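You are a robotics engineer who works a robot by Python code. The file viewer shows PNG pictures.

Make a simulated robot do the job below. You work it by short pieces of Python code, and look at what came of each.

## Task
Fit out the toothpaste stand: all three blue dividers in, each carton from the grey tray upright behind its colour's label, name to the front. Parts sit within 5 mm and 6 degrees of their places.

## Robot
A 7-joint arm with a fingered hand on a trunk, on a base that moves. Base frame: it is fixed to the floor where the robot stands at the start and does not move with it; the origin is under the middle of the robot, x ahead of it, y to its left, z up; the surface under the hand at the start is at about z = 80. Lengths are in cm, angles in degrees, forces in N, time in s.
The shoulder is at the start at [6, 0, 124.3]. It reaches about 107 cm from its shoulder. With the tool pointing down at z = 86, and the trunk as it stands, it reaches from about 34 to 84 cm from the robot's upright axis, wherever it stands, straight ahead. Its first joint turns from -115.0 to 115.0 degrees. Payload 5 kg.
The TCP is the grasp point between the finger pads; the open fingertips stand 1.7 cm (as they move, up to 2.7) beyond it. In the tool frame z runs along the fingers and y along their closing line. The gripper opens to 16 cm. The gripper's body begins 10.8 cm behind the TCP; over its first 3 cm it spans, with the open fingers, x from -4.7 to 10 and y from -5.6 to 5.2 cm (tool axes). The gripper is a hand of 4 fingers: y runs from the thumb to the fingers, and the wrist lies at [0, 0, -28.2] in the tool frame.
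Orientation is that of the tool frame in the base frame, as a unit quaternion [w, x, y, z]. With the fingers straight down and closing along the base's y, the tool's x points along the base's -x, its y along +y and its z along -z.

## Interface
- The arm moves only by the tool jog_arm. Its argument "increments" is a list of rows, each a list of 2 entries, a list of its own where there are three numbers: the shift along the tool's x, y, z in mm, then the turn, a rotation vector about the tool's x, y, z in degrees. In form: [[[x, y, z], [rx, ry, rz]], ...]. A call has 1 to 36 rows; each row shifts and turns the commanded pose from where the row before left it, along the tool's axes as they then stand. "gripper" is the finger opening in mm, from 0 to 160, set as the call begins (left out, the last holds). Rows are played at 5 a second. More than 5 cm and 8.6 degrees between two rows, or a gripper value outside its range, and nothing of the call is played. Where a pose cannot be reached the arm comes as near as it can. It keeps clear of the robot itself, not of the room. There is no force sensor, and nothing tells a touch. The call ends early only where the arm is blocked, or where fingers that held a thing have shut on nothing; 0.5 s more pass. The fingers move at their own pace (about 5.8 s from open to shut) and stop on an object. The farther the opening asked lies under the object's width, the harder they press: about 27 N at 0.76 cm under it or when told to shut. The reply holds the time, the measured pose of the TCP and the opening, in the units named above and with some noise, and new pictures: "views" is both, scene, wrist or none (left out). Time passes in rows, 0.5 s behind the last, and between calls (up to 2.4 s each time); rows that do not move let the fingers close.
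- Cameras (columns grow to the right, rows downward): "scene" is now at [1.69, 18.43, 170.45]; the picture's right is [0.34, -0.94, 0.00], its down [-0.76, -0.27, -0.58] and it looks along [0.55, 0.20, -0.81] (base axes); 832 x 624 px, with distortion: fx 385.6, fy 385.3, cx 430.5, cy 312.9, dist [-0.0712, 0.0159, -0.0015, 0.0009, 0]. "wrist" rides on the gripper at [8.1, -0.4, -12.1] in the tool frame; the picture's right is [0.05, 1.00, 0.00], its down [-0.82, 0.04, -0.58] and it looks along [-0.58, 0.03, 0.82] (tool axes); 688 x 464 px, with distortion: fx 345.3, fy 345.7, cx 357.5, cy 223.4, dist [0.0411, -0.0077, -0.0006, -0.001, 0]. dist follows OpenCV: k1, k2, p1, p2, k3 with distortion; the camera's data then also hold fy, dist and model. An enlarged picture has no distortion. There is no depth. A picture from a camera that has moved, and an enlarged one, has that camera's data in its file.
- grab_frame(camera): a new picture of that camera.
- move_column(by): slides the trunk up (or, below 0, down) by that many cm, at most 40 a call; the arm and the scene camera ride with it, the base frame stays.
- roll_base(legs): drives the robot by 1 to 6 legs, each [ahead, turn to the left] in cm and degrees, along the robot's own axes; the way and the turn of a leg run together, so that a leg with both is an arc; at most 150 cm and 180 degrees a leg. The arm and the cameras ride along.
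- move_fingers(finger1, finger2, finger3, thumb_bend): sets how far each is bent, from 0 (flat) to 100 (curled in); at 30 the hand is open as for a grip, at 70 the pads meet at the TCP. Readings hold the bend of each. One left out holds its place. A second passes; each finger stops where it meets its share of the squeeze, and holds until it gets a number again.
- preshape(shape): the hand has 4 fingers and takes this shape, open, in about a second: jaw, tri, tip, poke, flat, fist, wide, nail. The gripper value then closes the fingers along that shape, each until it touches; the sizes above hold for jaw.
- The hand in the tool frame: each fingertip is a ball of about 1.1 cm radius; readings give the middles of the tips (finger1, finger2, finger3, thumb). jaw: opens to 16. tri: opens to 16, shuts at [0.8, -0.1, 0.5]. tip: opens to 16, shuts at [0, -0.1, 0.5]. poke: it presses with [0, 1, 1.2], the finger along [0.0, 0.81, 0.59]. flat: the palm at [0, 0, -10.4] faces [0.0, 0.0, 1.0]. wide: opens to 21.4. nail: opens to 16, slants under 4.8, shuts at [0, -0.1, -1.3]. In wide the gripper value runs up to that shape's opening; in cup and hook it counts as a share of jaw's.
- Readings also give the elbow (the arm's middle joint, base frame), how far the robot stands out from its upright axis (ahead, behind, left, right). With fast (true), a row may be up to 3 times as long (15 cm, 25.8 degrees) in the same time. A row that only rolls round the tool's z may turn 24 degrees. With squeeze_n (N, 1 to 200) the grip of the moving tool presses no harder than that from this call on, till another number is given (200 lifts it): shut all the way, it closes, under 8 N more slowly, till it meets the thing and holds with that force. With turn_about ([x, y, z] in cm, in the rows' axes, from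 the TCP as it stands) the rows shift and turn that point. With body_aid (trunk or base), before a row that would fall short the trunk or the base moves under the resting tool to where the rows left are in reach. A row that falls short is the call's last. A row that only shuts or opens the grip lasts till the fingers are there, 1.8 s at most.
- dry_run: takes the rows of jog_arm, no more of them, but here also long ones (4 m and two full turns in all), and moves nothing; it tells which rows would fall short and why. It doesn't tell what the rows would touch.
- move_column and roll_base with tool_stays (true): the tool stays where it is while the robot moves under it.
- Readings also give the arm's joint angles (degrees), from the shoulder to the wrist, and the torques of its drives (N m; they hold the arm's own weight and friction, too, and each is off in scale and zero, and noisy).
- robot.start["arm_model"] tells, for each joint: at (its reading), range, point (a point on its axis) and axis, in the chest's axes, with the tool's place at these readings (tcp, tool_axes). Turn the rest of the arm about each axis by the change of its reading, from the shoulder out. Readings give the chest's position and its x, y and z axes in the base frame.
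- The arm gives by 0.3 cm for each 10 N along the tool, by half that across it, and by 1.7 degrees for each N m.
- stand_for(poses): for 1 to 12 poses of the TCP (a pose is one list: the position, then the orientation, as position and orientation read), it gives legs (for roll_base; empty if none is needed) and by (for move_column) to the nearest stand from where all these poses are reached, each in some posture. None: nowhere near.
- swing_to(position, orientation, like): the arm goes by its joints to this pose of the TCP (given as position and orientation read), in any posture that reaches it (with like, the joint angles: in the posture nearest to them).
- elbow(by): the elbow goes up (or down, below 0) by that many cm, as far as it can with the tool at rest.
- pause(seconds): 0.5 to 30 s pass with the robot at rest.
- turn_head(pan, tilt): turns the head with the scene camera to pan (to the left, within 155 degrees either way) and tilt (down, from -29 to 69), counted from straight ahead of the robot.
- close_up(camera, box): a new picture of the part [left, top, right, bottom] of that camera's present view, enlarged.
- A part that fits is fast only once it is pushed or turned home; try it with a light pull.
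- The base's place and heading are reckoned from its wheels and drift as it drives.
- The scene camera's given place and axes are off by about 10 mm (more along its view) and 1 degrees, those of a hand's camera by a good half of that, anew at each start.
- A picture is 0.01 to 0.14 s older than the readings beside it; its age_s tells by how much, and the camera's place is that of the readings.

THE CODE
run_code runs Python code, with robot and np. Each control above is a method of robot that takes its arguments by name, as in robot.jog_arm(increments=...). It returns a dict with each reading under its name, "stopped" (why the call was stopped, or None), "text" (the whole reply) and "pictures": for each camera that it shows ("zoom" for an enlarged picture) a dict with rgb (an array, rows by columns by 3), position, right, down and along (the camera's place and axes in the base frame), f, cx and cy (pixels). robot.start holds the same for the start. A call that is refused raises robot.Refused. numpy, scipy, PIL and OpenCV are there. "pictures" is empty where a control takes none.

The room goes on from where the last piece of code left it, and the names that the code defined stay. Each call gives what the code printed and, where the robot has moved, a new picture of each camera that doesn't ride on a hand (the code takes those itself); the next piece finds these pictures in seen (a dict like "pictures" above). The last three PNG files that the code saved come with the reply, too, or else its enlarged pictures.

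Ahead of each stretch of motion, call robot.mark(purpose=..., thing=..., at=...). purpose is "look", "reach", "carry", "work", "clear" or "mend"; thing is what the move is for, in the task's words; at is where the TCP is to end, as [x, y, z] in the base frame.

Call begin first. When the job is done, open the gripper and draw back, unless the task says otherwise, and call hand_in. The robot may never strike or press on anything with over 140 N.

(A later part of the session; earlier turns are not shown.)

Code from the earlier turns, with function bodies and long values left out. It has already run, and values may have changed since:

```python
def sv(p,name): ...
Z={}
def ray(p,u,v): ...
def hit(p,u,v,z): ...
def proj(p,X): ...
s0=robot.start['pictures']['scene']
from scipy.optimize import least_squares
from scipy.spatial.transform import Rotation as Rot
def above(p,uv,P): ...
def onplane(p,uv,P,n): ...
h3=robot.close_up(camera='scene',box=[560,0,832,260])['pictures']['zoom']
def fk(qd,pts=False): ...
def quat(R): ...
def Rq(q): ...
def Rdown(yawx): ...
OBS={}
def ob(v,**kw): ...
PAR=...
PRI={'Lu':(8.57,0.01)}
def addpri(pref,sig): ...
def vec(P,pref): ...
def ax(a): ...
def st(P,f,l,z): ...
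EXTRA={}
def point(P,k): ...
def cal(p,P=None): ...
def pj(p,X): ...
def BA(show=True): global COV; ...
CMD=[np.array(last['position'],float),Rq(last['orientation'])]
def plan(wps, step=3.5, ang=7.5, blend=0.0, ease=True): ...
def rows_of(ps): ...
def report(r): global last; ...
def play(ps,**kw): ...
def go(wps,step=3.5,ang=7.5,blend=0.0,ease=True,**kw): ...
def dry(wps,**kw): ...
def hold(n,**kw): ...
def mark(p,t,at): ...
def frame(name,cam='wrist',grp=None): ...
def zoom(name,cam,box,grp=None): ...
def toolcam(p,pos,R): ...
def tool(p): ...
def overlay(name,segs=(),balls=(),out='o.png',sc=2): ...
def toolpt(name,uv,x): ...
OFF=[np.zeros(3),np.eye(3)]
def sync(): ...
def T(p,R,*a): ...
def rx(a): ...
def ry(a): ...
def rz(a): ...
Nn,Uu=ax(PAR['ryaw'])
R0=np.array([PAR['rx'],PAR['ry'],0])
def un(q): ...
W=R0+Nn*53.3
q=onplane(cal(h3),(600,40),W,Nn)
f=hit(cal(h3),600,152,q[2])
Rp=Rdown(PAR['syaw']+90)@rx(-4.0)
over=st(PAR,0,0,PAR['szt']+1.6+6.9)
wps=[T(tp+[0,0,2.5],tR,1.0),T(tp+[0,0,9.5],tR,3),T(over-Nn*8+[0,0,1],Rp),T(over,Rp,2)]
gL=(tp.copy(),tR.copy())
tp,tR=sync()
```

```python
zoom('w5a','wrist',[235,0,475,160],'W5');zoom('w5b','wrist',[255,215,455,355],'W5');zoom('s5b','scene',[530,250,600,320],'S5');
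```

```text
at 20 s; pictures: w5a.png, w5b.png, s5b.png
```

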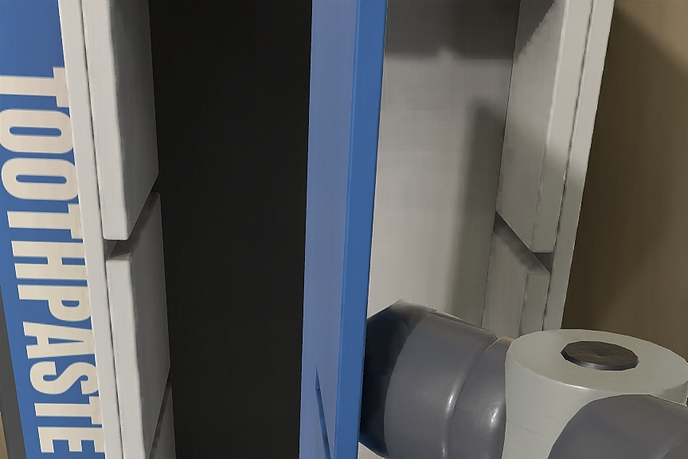

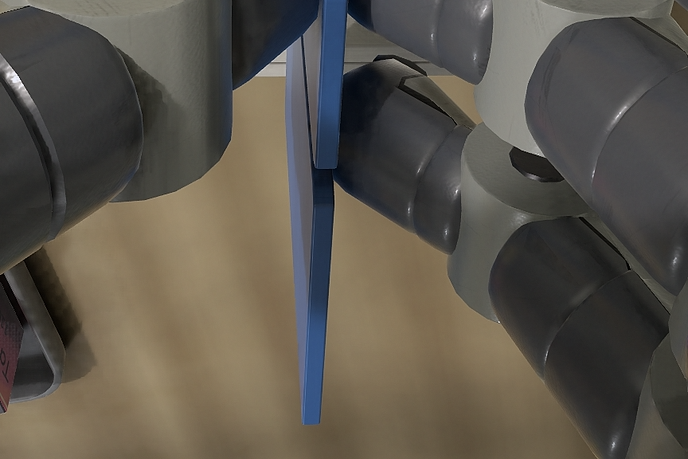

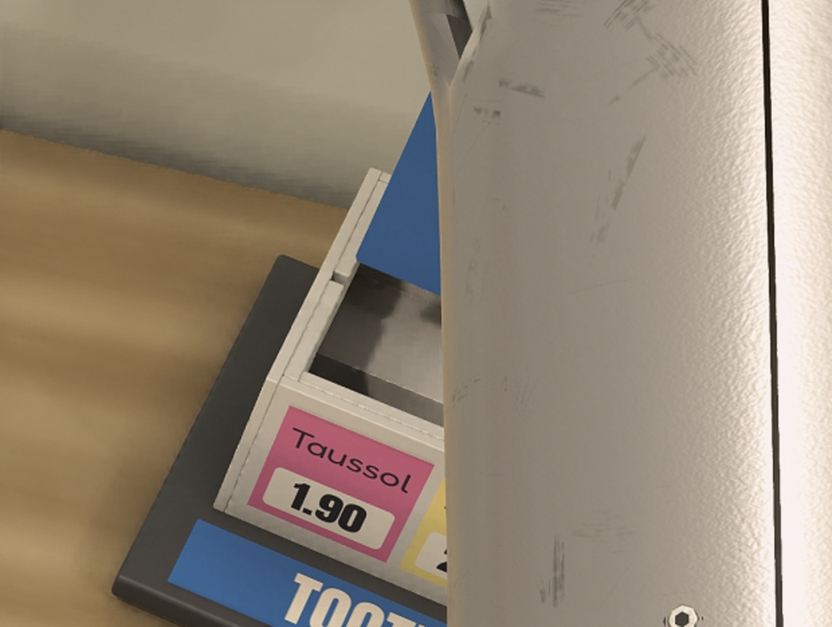

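```python
from scipy.ndimage import map_coordinates,gaussian_filter
LOB={}
def snap(v,a,b,w=3.0):
    im=gaussian_filter(Z[v]['rgb'].astype(float),(0.8,0.8,0));a=np.array(a,float);b=np.array(b,float);L=np.linalg.norm(b-a);d=(b-a)/L;nn=np.array([-d[1],d[0]])
    t=np.linspace(0,L,max(8,int(L/3)));s=np.arange(-w,w+.01,.2)
    X=a+t[:,None,None]*d+s[None,:,None]*nn
    I=np.stack([map_coordinates(im[...,c],[X[...,1],X[...,0]],order=3,mode='nearest') for c in range(3)],-1)
    G=np.linalg.norm(np.gradient(I,axis=1),axis=-1);o=s[G.argmax(1)]
    r=least_squares(lambda x:x[0]+(x[1]-x[0])*t/L-o,[np.median(o)]*2,loss='cauchy',f_scale=.4)
    return a+nn*r.x[0],b+nn*r.x[1]
def lob(v,k1,k2,a,b,w=3.0): LOB.setdefault(v,{})[(k1,k2)]=np.array(snap(v,a,b,w) if w else (a,b),float)
def BA(show=None,only=None):
    for v in list(OBS)+list(LOB):
        g=Z[v].get('grp')
        if g: addpri(g,[.03,.03,.03,.05,.05,.05] if Z[v]['cam']=='wrist' else [.02,.02,.02,.01,.01,.01])
    keys=[k for k in PAR if only is None or k.startswith(tuple(only))]
    def res(x,det=False):
        P=dict(PAR);P.update(zip(keys,x));out=[];D={};C={v:cal(Z[v],P) for v in set(OBS)|set(LOB)};pc={}
        def pt(k):
            if k not in pc: pc[k]=point(P,k)
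            return pc[k]
        for v,o in OBS.items():
            e=pj(C[v],np.array([pt(k) for k in o]))-np.array(list(o.values()));out.append(e.ravel());D[v]=(list(o),e)
        for v,o in LOB.items():
            e=[]
            for (k1,k2),ab in o.items():
                q=pj(C[v],np.array([pt(k1),pt(k2)]));d=q[1]-q[0];d/=np.linalg.norm(d);e.append((ab-q[0])@np.array([-d[1],d[0]]))
            e=np.array(e);out.append(e.ravel()/.8);D[v+'L']=(list(o),e)
        out.append(np.array([(P[k]-m)/s for k,(m,s) in PRI.items()]))
        return D if det else np.concatenate(out)
    r=least_squares(res,[PAR[k] for k in keys],loss='soft_l1',f_scale=2,x_scale='jac',max_nfev=25);PAR.update(zip(keys,map(float,r.x)))
    sd=dict(zip(keys,np.sqrt(np.diag(np.linalg.pinv(r.jac.T@r.jac)))))
    for v,(ks,e) in res(r.x,True).items():
        bad=[(k,x.round(1)) for k,x in zip(ks,e) if np.abs(x).max()>2.5]
        if bad: print(v,'rms %.2f'%np.sqrt((e**2).mean()),bad)
    print('cost %.1f'%r.cost,', '.join('%s %.2f±%.2f'%(k,PAR[k],sd[k]) for k in keys if not(k in PRI and PRI[k][1]<.06 and k[-1].isdigit()) and (show is None or k.startswith(tuple(show)))))
def par(k,m,s): PAR[k]=m;PRI[k]=(m,s)
par('t1',.4,.1);par('t2',.45,.1);par('gw',.42,.1);par('gp',4.98,.1);par('th',.25,.06);par('LH',7.2,.6);par('go',0,.1)
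for fb,sf in(('F',-1),('B',1)):
    for i,sl in((1,1),(2,-1)):
        for e,se in(('l',1),('r',-1)):
            EXTRA[f'g{fb}{i}{e}']=lambda P,sf=sf,sl=sl,se=se:st(P,sf*(P['SD']/2-P['t1']),sl*P['gp']/2+se*P['gw']/2,P['szt'])
            EXTRA[f'g{fb}{i}{e}i']=lambda P,sf=sf,sl=sl,se=se:st(P,sf*(P['SD']/2-P['t1']-P['t2']),sl*P['gp']/2+se*P['gw']/2,P['szt'])
for lr,sl in(('L',1),('R',-1)):
    for e,se in(('f',-1),('b',1)):
        EXTRA[f'g{lr}{e}']=lambda P,sl=sl,se=se:st(P,P['go']+se*P['gw']/2,sl*(P['SW']/2-P['t1']),P['szt'])
        EXTRA[f'g{lr}{e}i']=lambda P,sl=sl,se=se:st(P,P['go']+se*P['gw']/2,sl*(P['SW']/2-P['t1']-P['t2']),P['szt'])
def held(name,pose,wk,hk,tk='th',tag=''):
    # plate frame: origin middle of top face, x along, y normal, z down; pose=(p,R) initial guess in base frame
    addpri(name,[.5,.5,.5,5,3,3])
    def fr(P):
        e=vec(P,name);return pose[0]+pose[1]@e[:3],pose[1]@Rot.from_rotvec(np.radians(e[3:])).as_matrix()
    for a,sx in(('p',1),('m',-1)):
        for b,sy in(('p',1),('m',-1)):
            for c,sz in(('t',0),('b',1)):
                def f(P,sx=sx,sy=sy,sz=sz):
                    p,R=fr(P);return p+R@np.array([sx*P[wk]/2,sy*P[tk]/2,sz*P[hk]])
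                EXTRA[name+tag+a+b+c]=f
    return fr
Lc=(point(PAR,'Ll')+point(PAR,'Lr'))/2+Nn*0.125
inL=(gL[1].T@(Lc-gL[0]),gL[1].T@Rdown(PAR['ryaw']+90));print(inL[0])
frL=held('hL',(tp+tR@inL[0],tR@inL[1]),'LW','LH');PRI['hL0']=(0,.06);PRI['hL2']=(0,.06);PRI['hL4']=(0,.5)
lob('w5a','hLpmb','hLmmb',(312,5),(299,450));lob('w5a','hLpmt','hLmmt',(361,5),(335,450));lob('w5a','hLppt','hLmpt',(387,5),(368,300))
ob('w5b',hLmmt=(303,424),hLmpt=(320,424));lob('w5b','hLmmt','hLmmb',(302,410),(289,180));lob('w5b','FR','BR',(256,77),(283,77));lob('w5b','BR','FR',(430,75),(455,75))
lob('w5a','FL','FR',(61,5),(96,450));lob('w5a','BL','BR',(614,5),(562,320))
lob('s5b','hLpmt','hLpmb',(428,98),(360,248));lob('s5b','hLpmb','hLmmb',(365,264),(437,293))
ob('s5b',BL=(370,168),FL=(268,376),FLb=(214,505))
BA(show=['s','S','t','g','L','hL','wrist'])
def standsegs():
    P=PAR;sg=[[point(P,k) for k in('FL','FR','BR','BL','FL')]]
    for k in('gF1','gF2','gB1','gB2'): sg.append([point(P,k+e) for e in('li','l','r','ri')])
    for k in('gL','gR'): sg.append([point(P,k+e) for e in('fi','f','b','bi')])
    return sg
def sco(q): n,u=ax(PAR['syaw']);d=q-st(PAR,0,0,PAR['szt']);return np.array([d@n,d@u,d[2]])
def platesegs(n): return [[point(PAR,n+k) for k in('pmt','mmt','mmb','pmb','pmt','ppt','mpt','mmt')]]
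for k in('pb','mb','pt','mt'): print(k,sco((point(PAR,'hL'+k[0]+'p'+k[1])+point(PAR,'hL'+k[0]+'m'+k[1]))/2))
overlay('w5a',standsegs()+platesegs('hL'),out='o1.png');overlay('s2s',standsegs(),out='o2.png');overlay('w1s',standsegs(),out='o3.png')
```

```text
[-0.06 -0.05 -0.58]
w5aL rms 2.67 [(('hLpmt', 'hLmmt'), array([-1.6,  2.7])), (('FL', 'FR'), array([-1.7,  7.6]))]
cost 83.9 sx 77.03±0.06, sy 55.63±0.05, syaw 12.40±0.10, SW 16.52±0.03, SD 9.83±0.02, szt 87.97±0.08, szb 81.22±0.08, Lu 8.57±0.01, LW 15.62±0.04, Lz 88.00±0.09, S1u 35.69±0.07, S2u 25.19±0.04, SWd 8.96±0.03, Sz 89.74±0.10, scene0 -0.36±0.13, scene1 0.80±0.25, scene2 -0.67±0.17, scene3 -0.87±0.11, scene4 -0.51±0.07, scene5 -0.82±0.09, wrist0 0.02±0.08, wrist1 0.08±0.08, wrist2 0.09±0.07, wrist3 0.45±0.13, wrist4 0.34±0.13, wrist5 -0.40±0.10, S00 -0.24±0.08, S01 -0.36±0.12, S05 0.02±0.05, t1 0.40±0.10, t2 0.45±0.10, gw 0.42±0.10, gp 4.98±0.10, th 0.27±0.01, LH 7.91±0.07, go -0.00±0.10, hL0 -0.01±0.05, hL1 -0.05±0.07, hL2 -0.00±0.06, hL3 0.72±0.16, hL4 0.38±0.24, hL5 -0.29±0.13
pb [-0.45  7.42  1.58]
mb [-0.58 -8.19  1.4 ]
pt [-0.36  7.33  9.49]
mt [-0.48 -8.29  9.31]
at 20 s; pictures: o1.png, o2.png, o3.png
```

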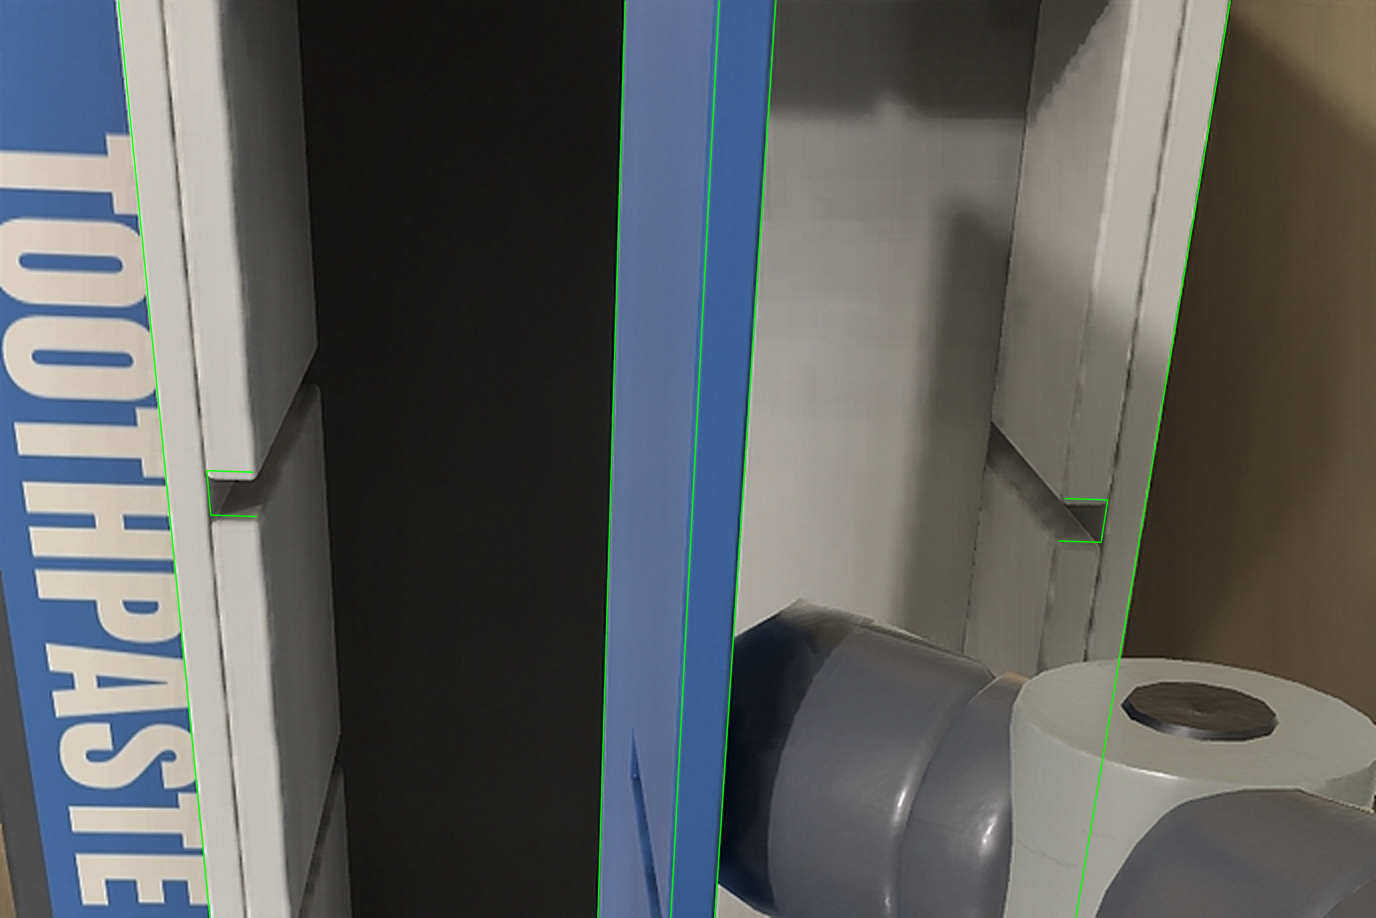

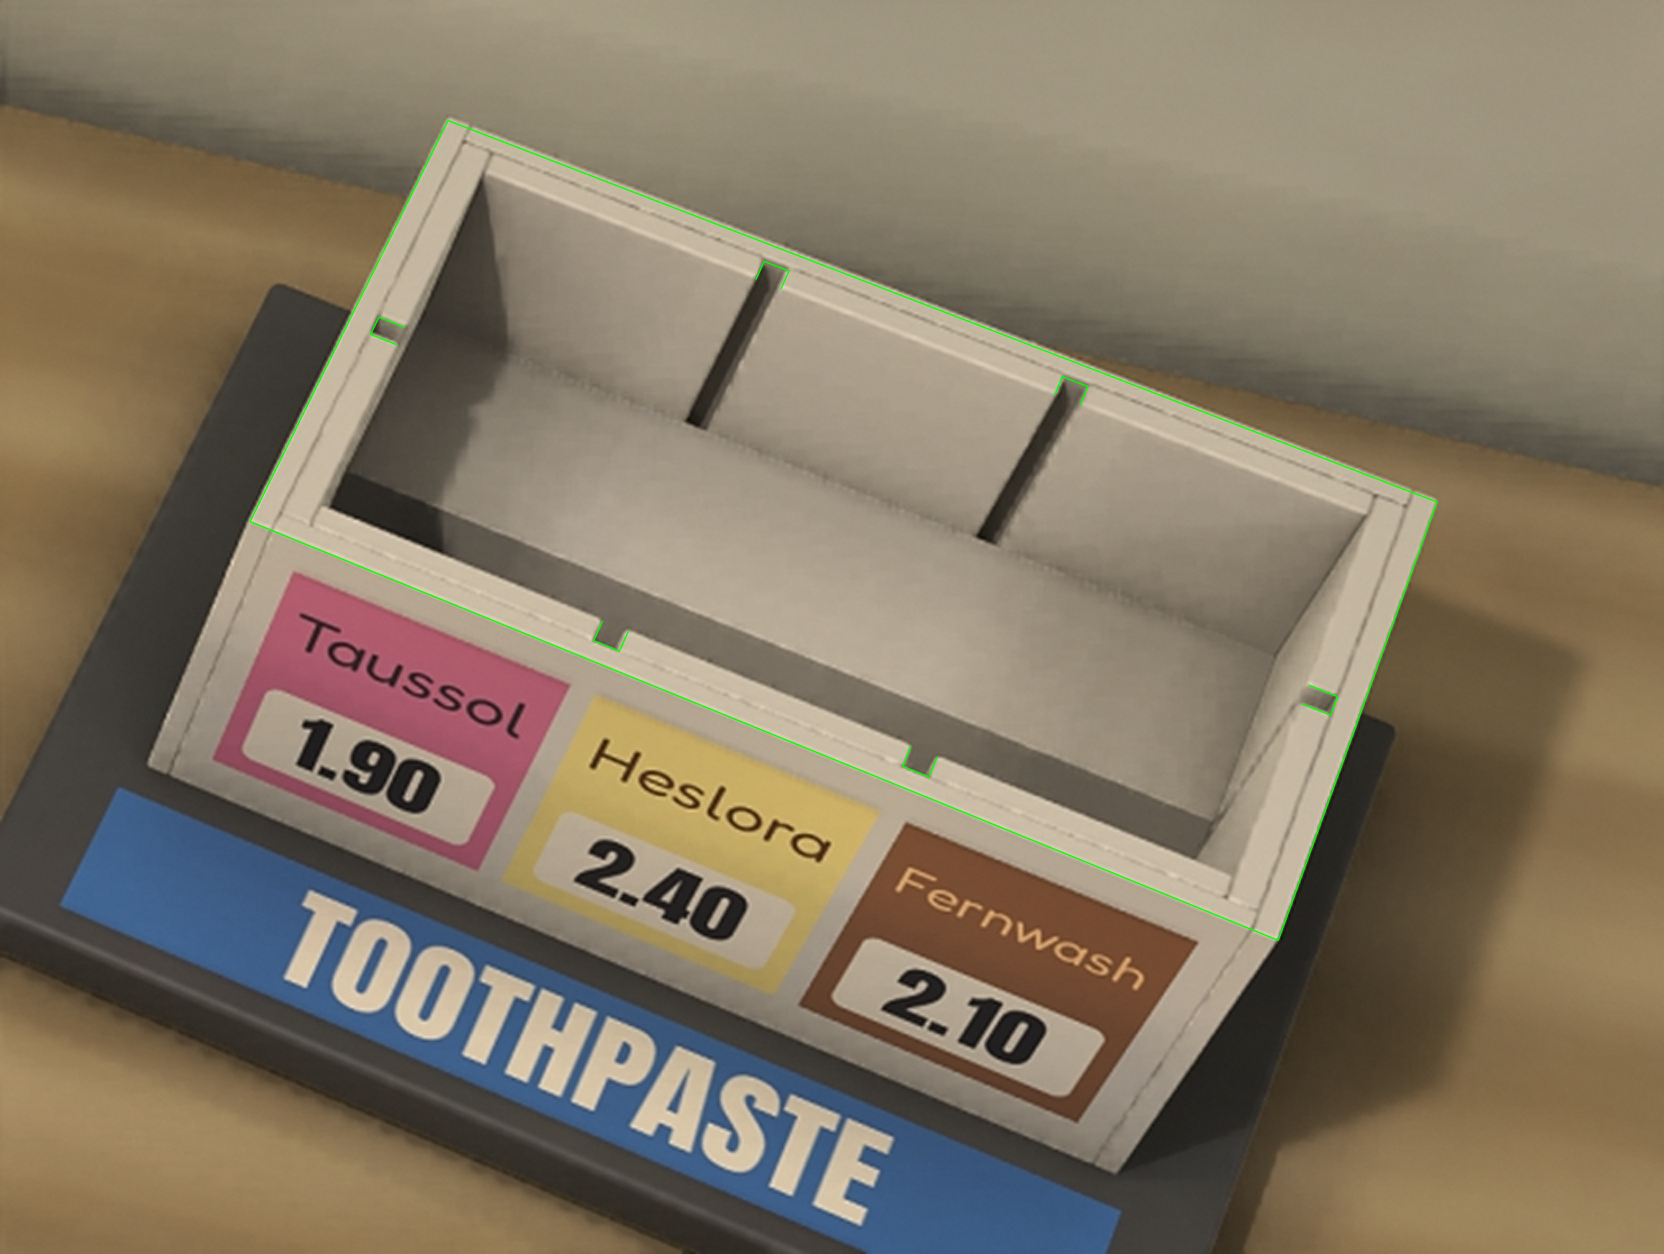

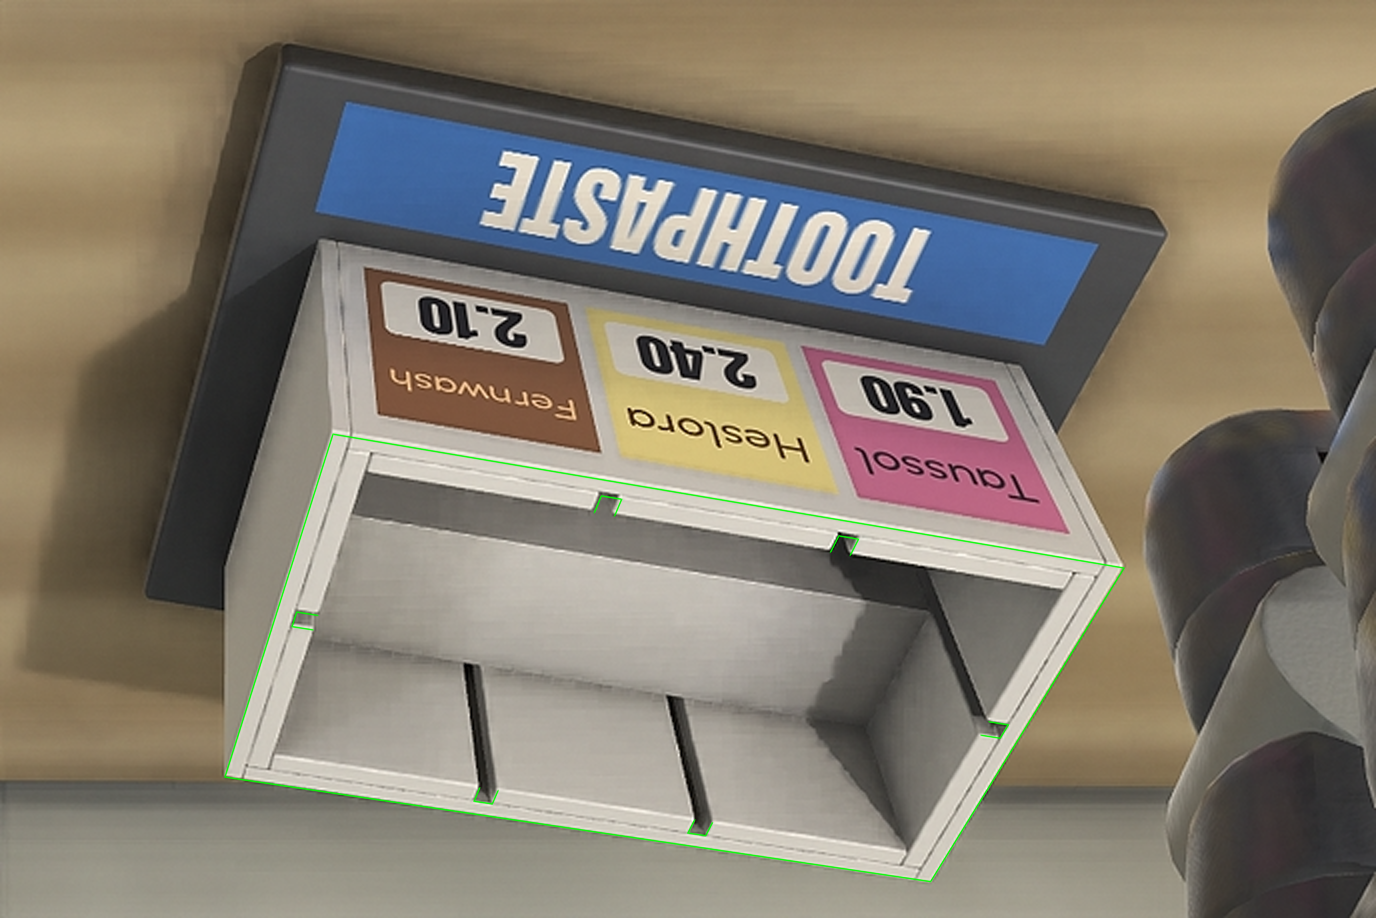

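```python
lob('w5a','FL','FR',(61,5),(104,455));lob('w5a','hLpmt','hLmmt',(360,5),(335,450),w=1.5)
ob('w5a',gF1l=(104,239.5),gF1li=(128,239.5),gF1r=(106,259),gF1ri=(129,259),gB1l=(553,252),gB1li=(532,252),gB1r=(551,272),gB1ri=(529,272))
ob('s2s',gRf=(665,356),gRb=(668.5,347),gLb=(190,158),gLf=(186,166),gB1l=(383,130.5),gB1r=(393.5,135),gB2l=(531.5,187.5),gB2r=(542.5,192),gF1l=(297.5,320),gF1r=(309,325),gF2l=(452,383),gF2r=(464,388))
PRI['hL4']=(0,.15)
BA(show=['s','S','t','g','L','hL','wrist','c','C'])
for k in('pb','mb','pt','mt'): print(k,sco((point(PAR,'hL'+k[0]+'p'+k[1])+point(PAR,'hL'+k[0]+'m'+k[1]))/2))
overlay('w5b',standsegs()+platesegs('hL'),out='o1.png');overlay('s5b',standsegs()+platesegs('hL'),out='o2.png')
```

```text
cost 65.3 sx 77.06±0.06, sy 55.60±0.05, syaw 12.42±0.09, SW 16.50±0.03, SD 9.84±0.02, szt 88.00±0.07, szb 81.26±0.08, CL 17.19±0.03, CW 4.35±0.01, cz 83.72±0.09, Lu 8.57±0.01, LW 15.60±0.04, Lz 88.05±0.08, S1u 35.65±0.06, S2u 25.16±0.04, SWd 8.95±0.03, Sz 89.79±0.10, scene0 -0.38±0.13, scene1 0.87±0.23, scene2 -0.58±0.15, scene3 -0.82±0.10, scene4 -0.46±0.06, scene5 -0.83±0.08, wrist0 0.09±0.08, wrist1 0.04±0.07, wrist2 0.05±0.07, wrist3 0.31±0.11, wrist4 0.19±0.11, wrist5 -0.35±0.09, S00 -0.25±0.08, S01 -0.28±0.10, S05 -0.00±0.04, CT 3.50±0.04, t1 0.41±0.01, t2 0.45±0.01, gw 0.38±0.01, gp 4.96±0.02, th 0.27±0.01, LH 7.87±0.06, go 0.03±0.02, hL0 -0.02±0.04, hL1 -0.02±0.07, hL2 -0.00±0.06, hL3 0.90±0.15, hL4 0.10±0.14, hL5 -0.12±0.10
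pb [-0.44  7.4   1.56]
mb [-0.62 -8.19  1.46]
pt [-0.33  7.35  9.44]
mt [-0.5  -8.25  9.33]
at 20 s; pictures: o1.png, o2.png
```

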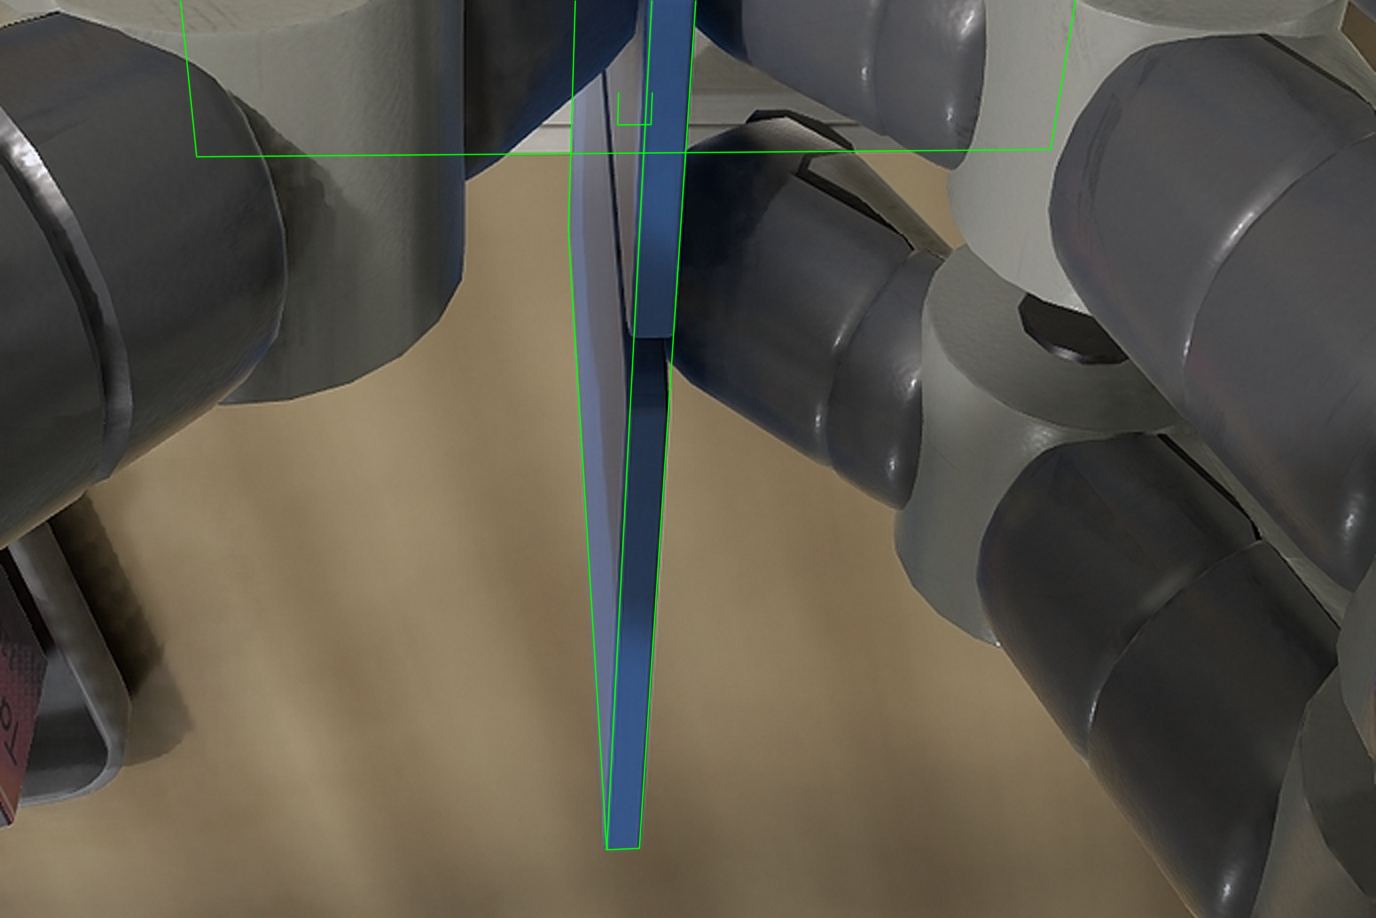

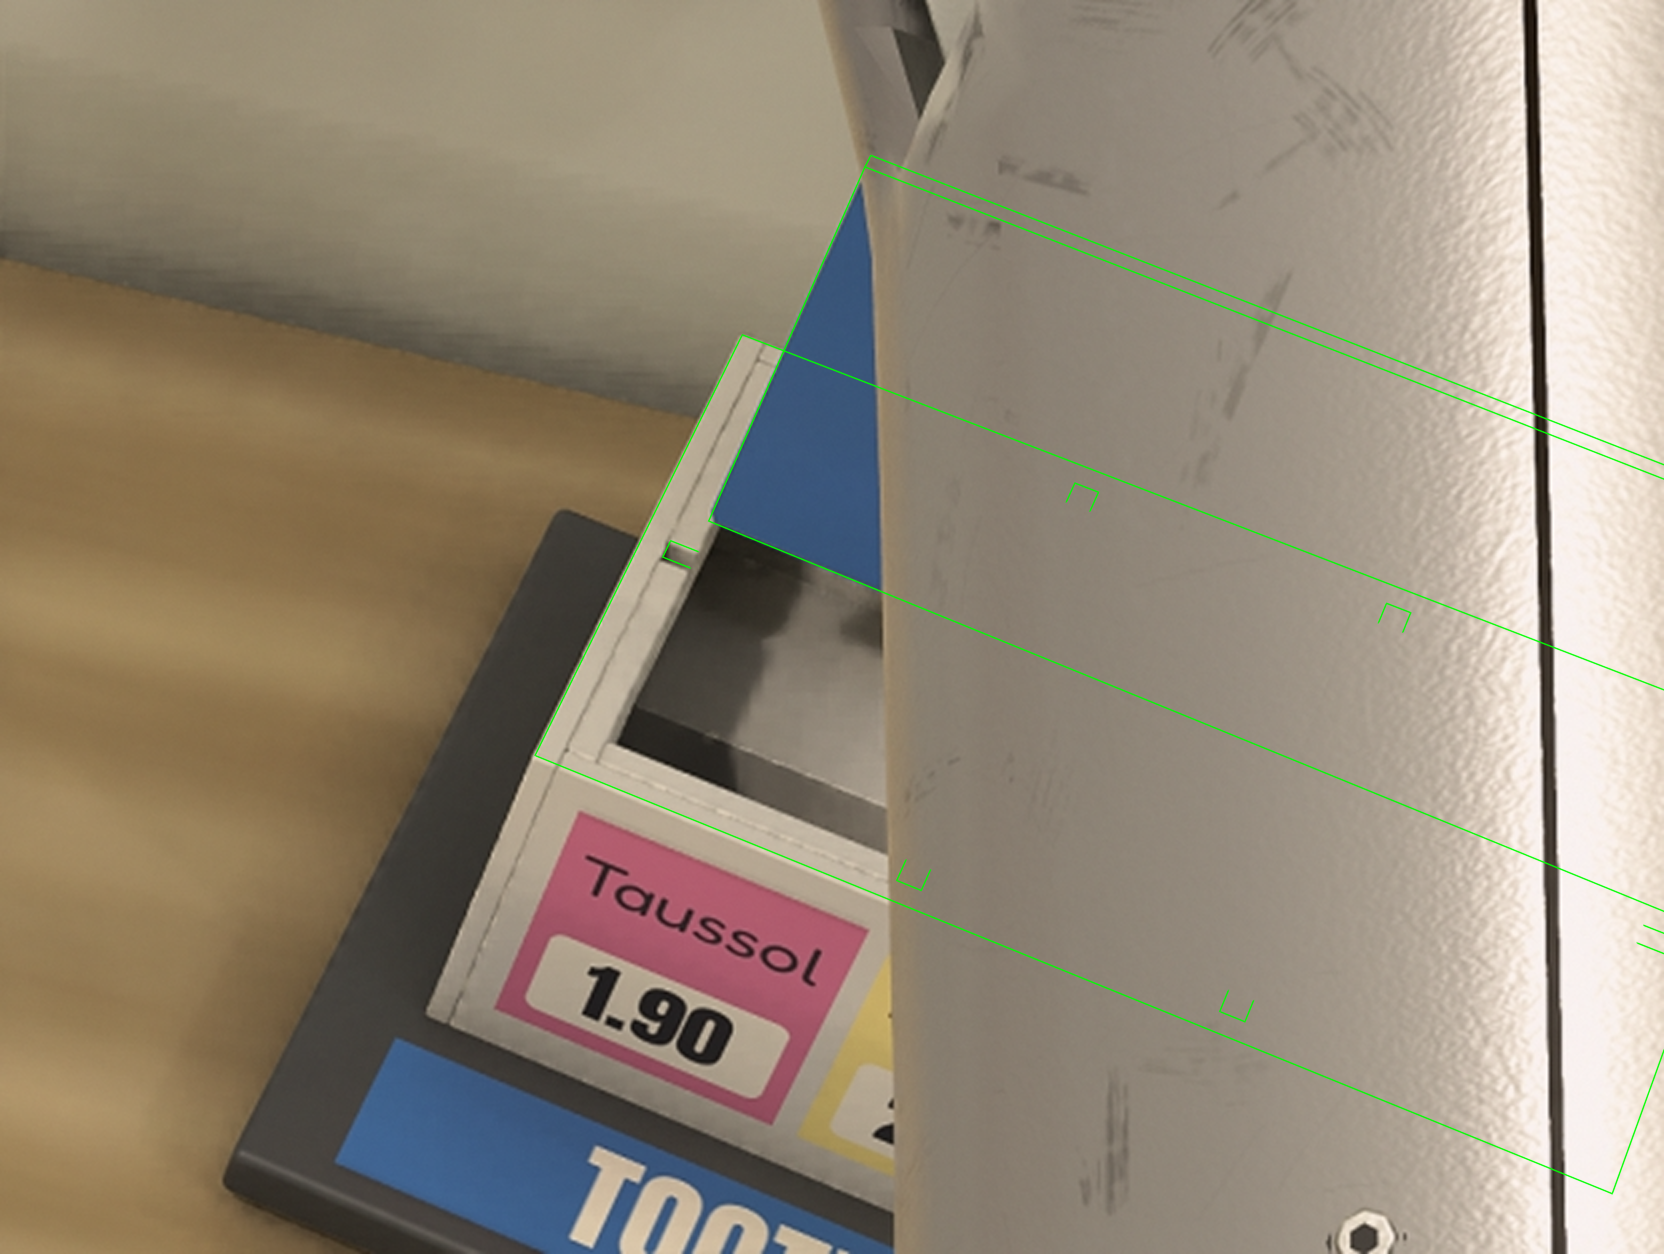

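```python
def carry_to(fr,p,R):
    # tool pose that brings the held thing (frame fr, as last measured) to p,R
    tp,tR=sync();q,Q=fr(PAR);D=R@Q.T;return p+D@(tp-q),D@tR,(tR.T@(q-tp),tR.T@Q)
RL=Rdown(PAR['syaw']+90)
p1,R1,inL=carry_to(frL,st(PAR,0.01,0,PAR['szt']+PAR['LH']+0.35),RL)
mark('carry','long blue divider',p1-[0,0,7.0])
go([T(p1,R1,0.8)])
tp,tR=sync();print(tp-p1)
zoom('w6a','wrist',[235,0,475,160],'W6');zoom('w6b','wrist',[255,215,455,355],'W6');zoom('s6b','scene',[530,250,600,320],'S6');
frL=held('hM',(tp+tR@inL[0],tR@inL[1]),'LW','LH')
for i,s in enumerate([.03,.03,.03,1,.1,.2]): PRI['hM%d'%i]=(0,s)
for i,v in enumerate(('w6a','w6b','s6b')): overlay(v,standsegs()+platesegs('hM'),out='o%d.png'%i)
```

```text
actual [76.85 55.17 96.8 ] off [-0.31 -0.14 -0.01] [ 0.16 -0.17  0.13]
t 21.0 stopped None pos [77.43, 55.82, 95.42] err [-0.06 -0.02 -0.24] [0.12 0.25 0.04] gap 0.0
  bend: [71.0, 71.0, 71.0, 70.0] | fingertips: [[2.98, 0.77, 0.58], [-0.05, 0.94, 0.62], [-3.05, 0.86, 0.6], [0.01, -1.29, 0.42]] | joint angles: [-22.3, 60.1, -35.8, 71.5, 19.4, 64.1, -26.5] | joint torques: [0.69, -33.06, -5.69, -8.16, -0.04, -0.36, -0.04] | elbow: [39.67, 50.89, 140.94]
actual [77.17 55.91 95.61] off [-0.32  0.07 -0.05] [ 0.22  0.21 -0.05]
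[-0.01  0.21 -0.03]
at 21 s; pictures: scene, o0.png, o1.png, o2.png
```

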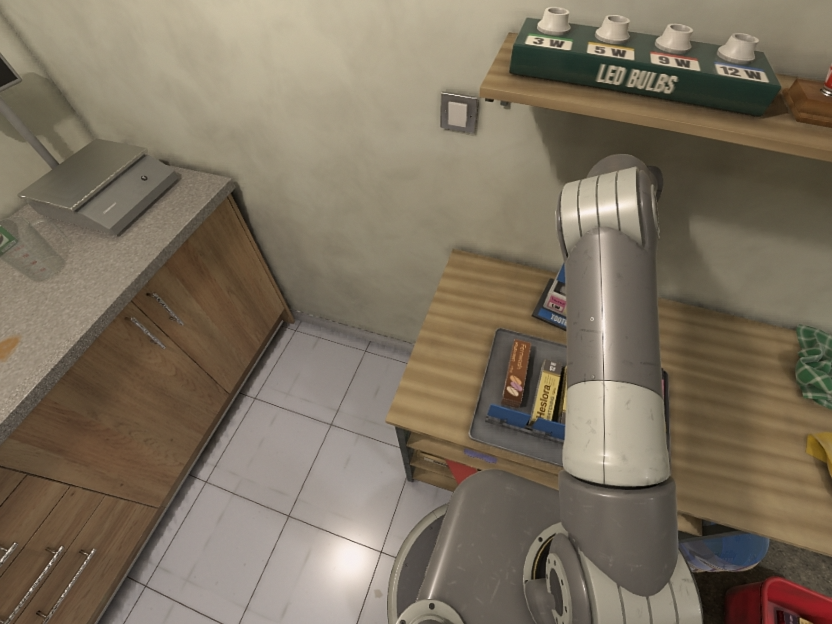

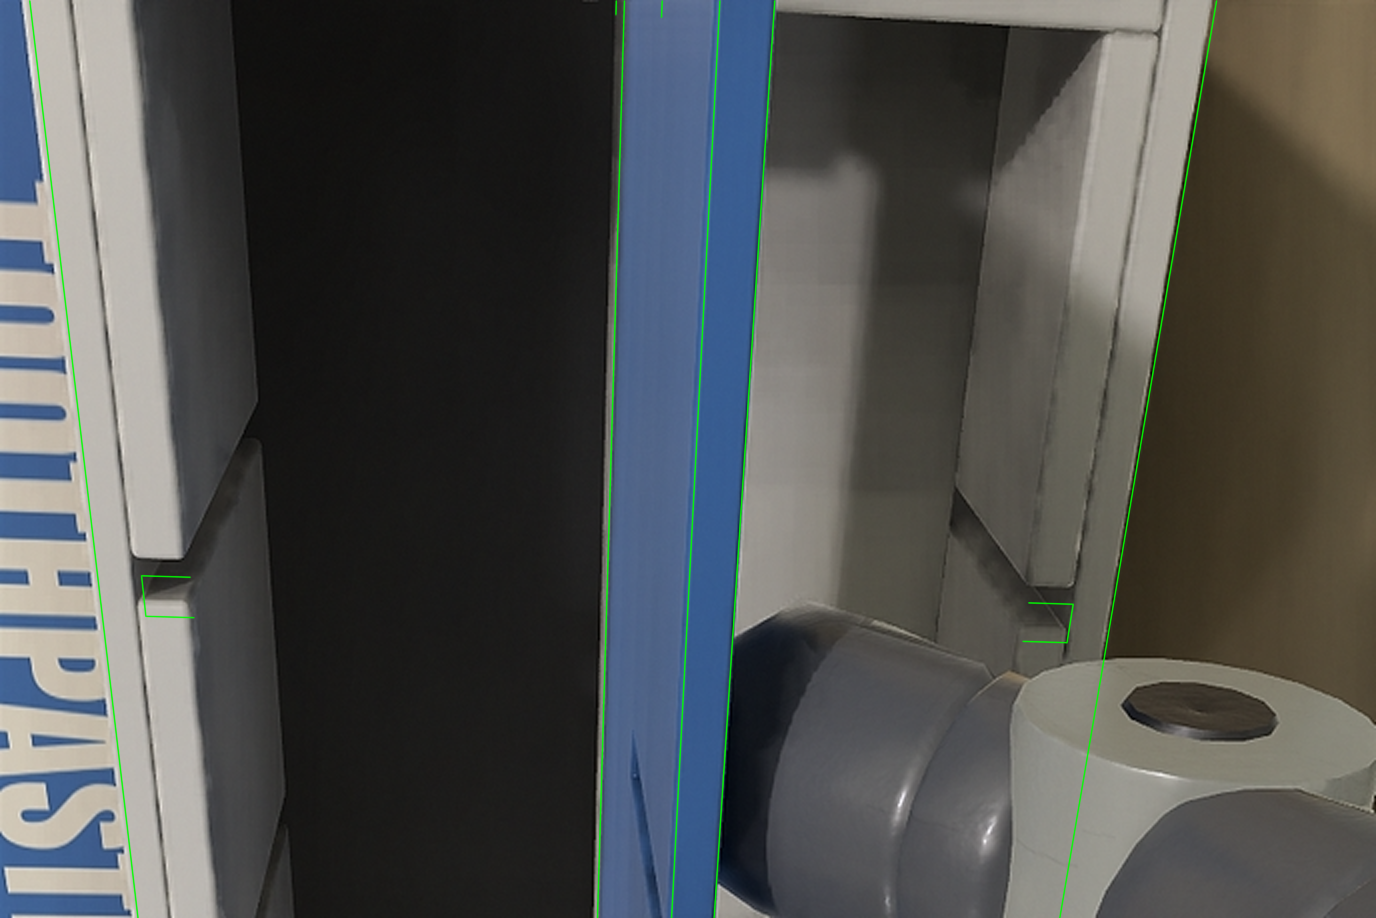

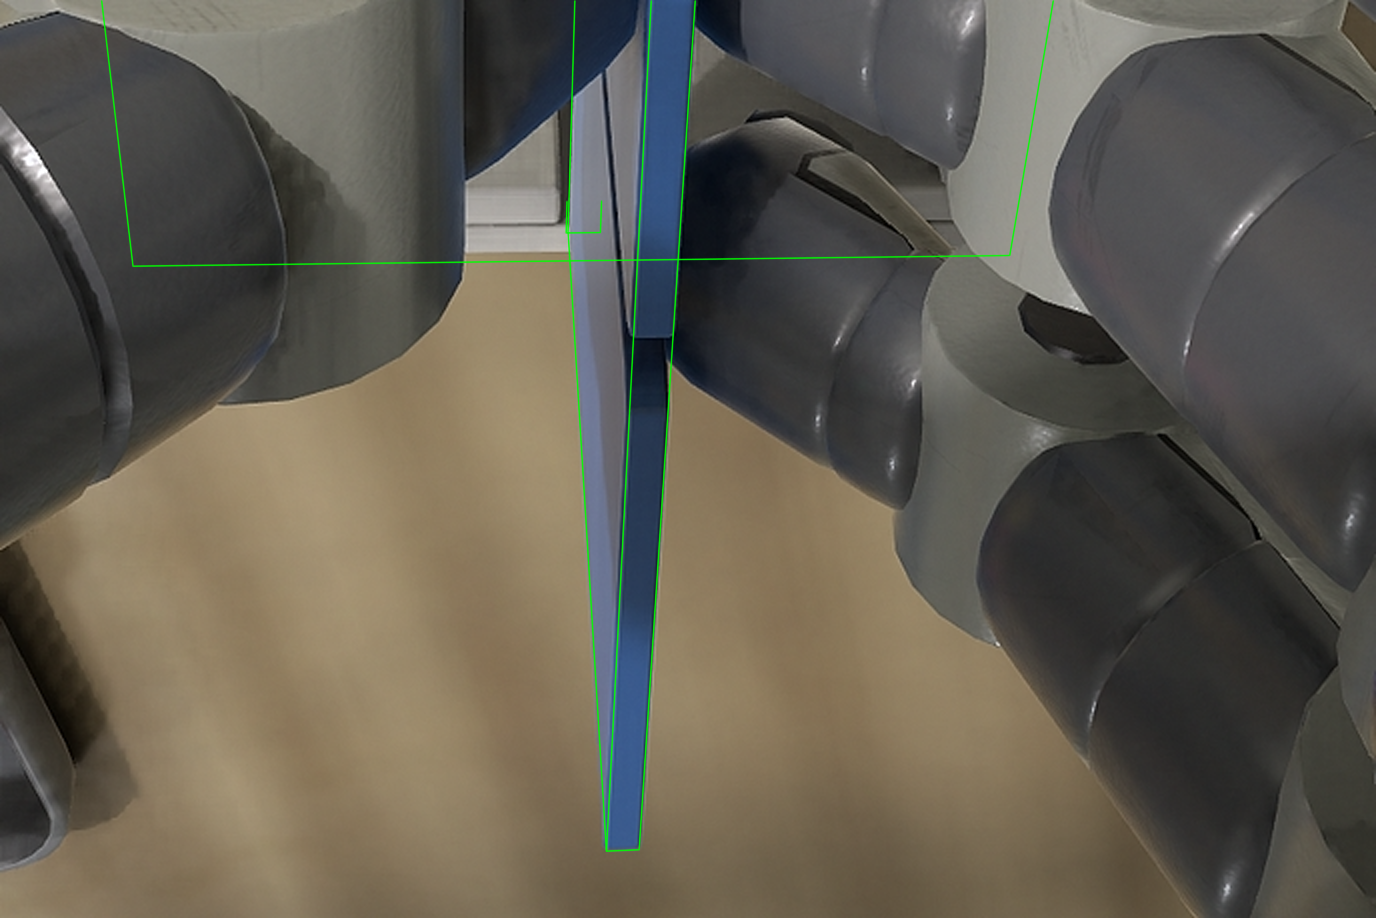

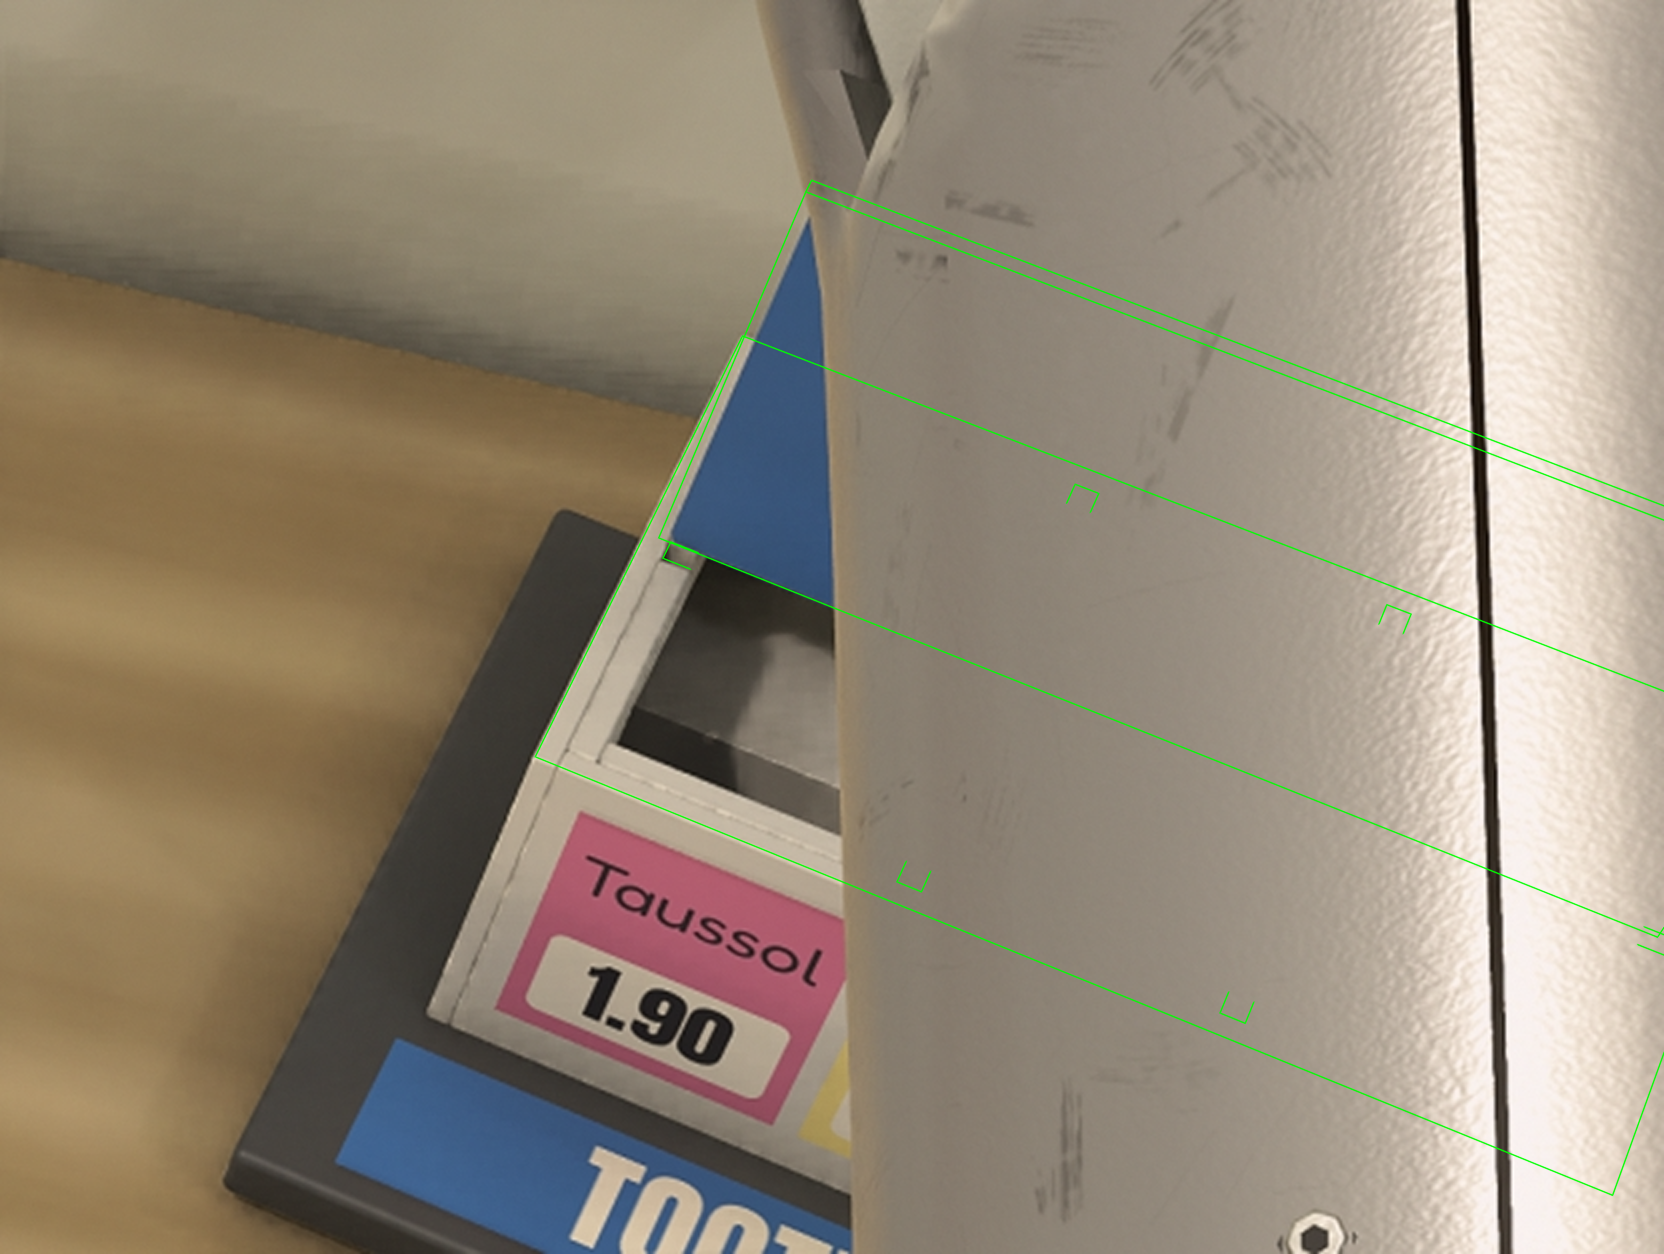

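```python
def gtool(v,P=None):
    P=P or PAR;p=Z[v];g=vec(P,p['grp']);D=Rot.from_rotvec(np.radians(g[3:])).as_matrix();tp,tR=tool(p)
    return p['position']+g[:3]+D@(tp-p['position']),D@tR
def wgrp(g):
    addpri(g,[.08]*3+[.12]*3)
    for i,s in enumerate([.08]*3+[.12]*3): PRI[g+str(i)]=(0,s)
for g_ in('W1','W2','W3','W5','W6'): wgrp(g_)
def held(name,pname,view,inh,wk,hk,tk='th',sig=[.3,.3,.3,5,1,2]):
    addpri(pname,sig);wgrp(Z[view]['grp'])
    def fr(P):
        e=vec(P,pname);tp,tR=gtool(view,P);return tp+tR@(inh[0]+inh[1]@e[:3]),tR@inh[1]@Rot.from_rotvec(np.radians(e[3:])).as_matrix()
    for a,sx in(('p',1),('m',-1)):
        for b,sy in(('p',1),('m',-1)):
            for c,sz in(('t',0),('b',1)):
                def f(P,sx=sx,sy=sy,sz=sz):
                    p,R=fr(P);return p+R@np.array([sx*P[wk]/2,sy*P[tk]/2,sz*P[hk]])
                EXTRA[name+a+b+c]=f
    return fr
for i in range(6):
    for n_ in('hL','hM'): PAR.pop(n_+str(i));PRI.pop(n_+str(i))
held('hL','iL','w5a',inL,'LW','LH',sig=[.12,.2,.12,5,.25,2]);frL=held('hM','iL','w6a',inL,'LW','LH')
lob('w6a','hMpmb','hMmmb',(312,5),(300,450),w=1.5);lob('w6a','hMppt','hMmpt',(387,5),(368,300))
ob('w6b',hMmmt=(303,424),hMmpt=(320,424),gRf=(280,111.5));lob('w6b','FR','BR',(236,126),(283,125.5))
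lob('w6a','FL','FR',(14,5),(66,455));lob('w6a','BL','BR',(606,5),(551,320))
ob('w6a',gF1l=(66,278.5),gF1li=(91,279),gF1r=(68.5,298),gF1ri=(93,298),gB1l=(536.5,292.5),gB1li=(515,292.5),gB1r=(533.5,312),gB1ri=(511,312))
lob('s6b','hMpmt','hMpmb',(402,115),(338,260));lob('s6b','hMpmb','hMmmb',(352,277),(412,302))
ob('s6b',BL=(370,168),FL=(268,376),FLb=(214,505))
BA(show=['s','S','t','g','L','iL','wrist','c','C','W5','W6'])
def showplate(n):
    for k in('pb','mb','pt','mt'): print(k,sco((point(PAR,n+k[0]+'p'+k[1])+point(PAR,n+k[0]+'m'+k[1]))/2))
showplate('hM');showplate('hL')
tp,tR=gtool('w6a');print(tp-CMD[0],np.degrees(Rot.from_matrix(tR@CMD[1].T).as_rotvec()))
```

```text
cost 71.9 sx 77.06±0.09, sy 55.63±0.09, syaw 12.46±0.13, SW 16.50±0.04, SD 9.84±0.03, szt 88.02±0.13, szb 81.30±0.14, CL 17.20±0.04, CW 4.35±0.02, cz 83.71±0.14, Lu 8.57±0.01, LW 15.60±0.05, Lz 88.03±0.13, S1u 35.65±0.08, S2u 25.16±0.05, SWd 8.94±0.04, Sz 89.77±0.14, scene0 -0.37±0.17, scene1 0.98±0.25, scene2 -0.57±0.23, scene3 -0.76±0.10, scene4 -0.47±0.08, scene5 -0.88±0.12, wrist0 0.11±0.09, wrist1 0.05±0.09, wrist2 0.07±0.11, wrist3 0.33±0.12, wrist4 0.22±0.13, wrist5 -0.37±0.13, S00 -0.22±0.11, S01 -0.26±0.14, S05 -0.01±0.05, CT 3.50±0.04, t1 0.40±0.01, t2 0.45±0.01, gw 0.38±0.01, gp 4.96±0.02, th 0.27±0.01, LH 7.92±0.06, go 0.02±0.02, W50 -0.03±0.06, W51 0.04±0.07, W52 0.05±0.05, W53 -0.00±0.09, W54 0.05±0.11, W55 0.02±0.08, W60 0.04±0.06, W61 -0.12±0.07, W62 -0.03±0.05, W63 -0.01±0.09, W64 -0.00±0.11, W65 0.00±0.08, iL0 -0.03±0.07, iL1 0.03±0.08, iL2 -0.01±0.12, iL3 -0.05±0.14, iL4 0.23±0.17, iL5 -0.06±0.14
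pb [0.08 7.86 0.26]
mb [ 0.03 -7.74  0.17]
pt [0.12 7.81 8.19]
mt [ 0.08 -7.79  8.09]
pb [-0.44  7.42  1.57]
mb [-0.61 -8.18  1.4 ]
pt [-0.33  7.33  9.49]
mt [-0.49 -8.27  9.32]
[-0.27 -0.06 -0.07] [ 0.2   0.2  -0.05]
at 21 s; pictures: none, as the robot has not moved
```

```python
Sn,Su=ax(PAR['syaw'])
OFF[0]=tp-CMD[0];OFF[1]=tR@CMD[1].T
c=CMD[0]-Sn*0.04-Su*0.05
go([(c-[0,0,0.1],None,0.15),(c-[0,0,1.2],None,0.3)])
zoom('w7a','wrist',[235,0,475,160],'W7');zoom('w7b','wrist',[255,215,455,355],'W7');zoom('s7b','scene',[530,250,600,320],'S7');
```

```text
t 22.6 stopped None pos [77.32, 55.82, 94.45] err [-0.14  0.03 -0.01] [-0.11  0.14  0.03] gap 0.0
  bend: [70.0, 71.0, 71.0, 70.0] | fingertips: [[2.95, 1.05, 0.64], [-0.05, 0.94, 0.62], [-3.03, 0.72, 0.48], [0.01, -1.29, 0.42]] | joint angles: [-22.2, 61.0, -35.5, 71.4, 19.8, 63.1, -26.2] | joint torques: [0.47, -30.54, -5.48, -7.9, -0.23, -0.17, 0.03] | elbow: [39.89, 51.12, 140.16]
at 23 s; pictures: scene, w7a.png, w7b.png, s7b.png
```

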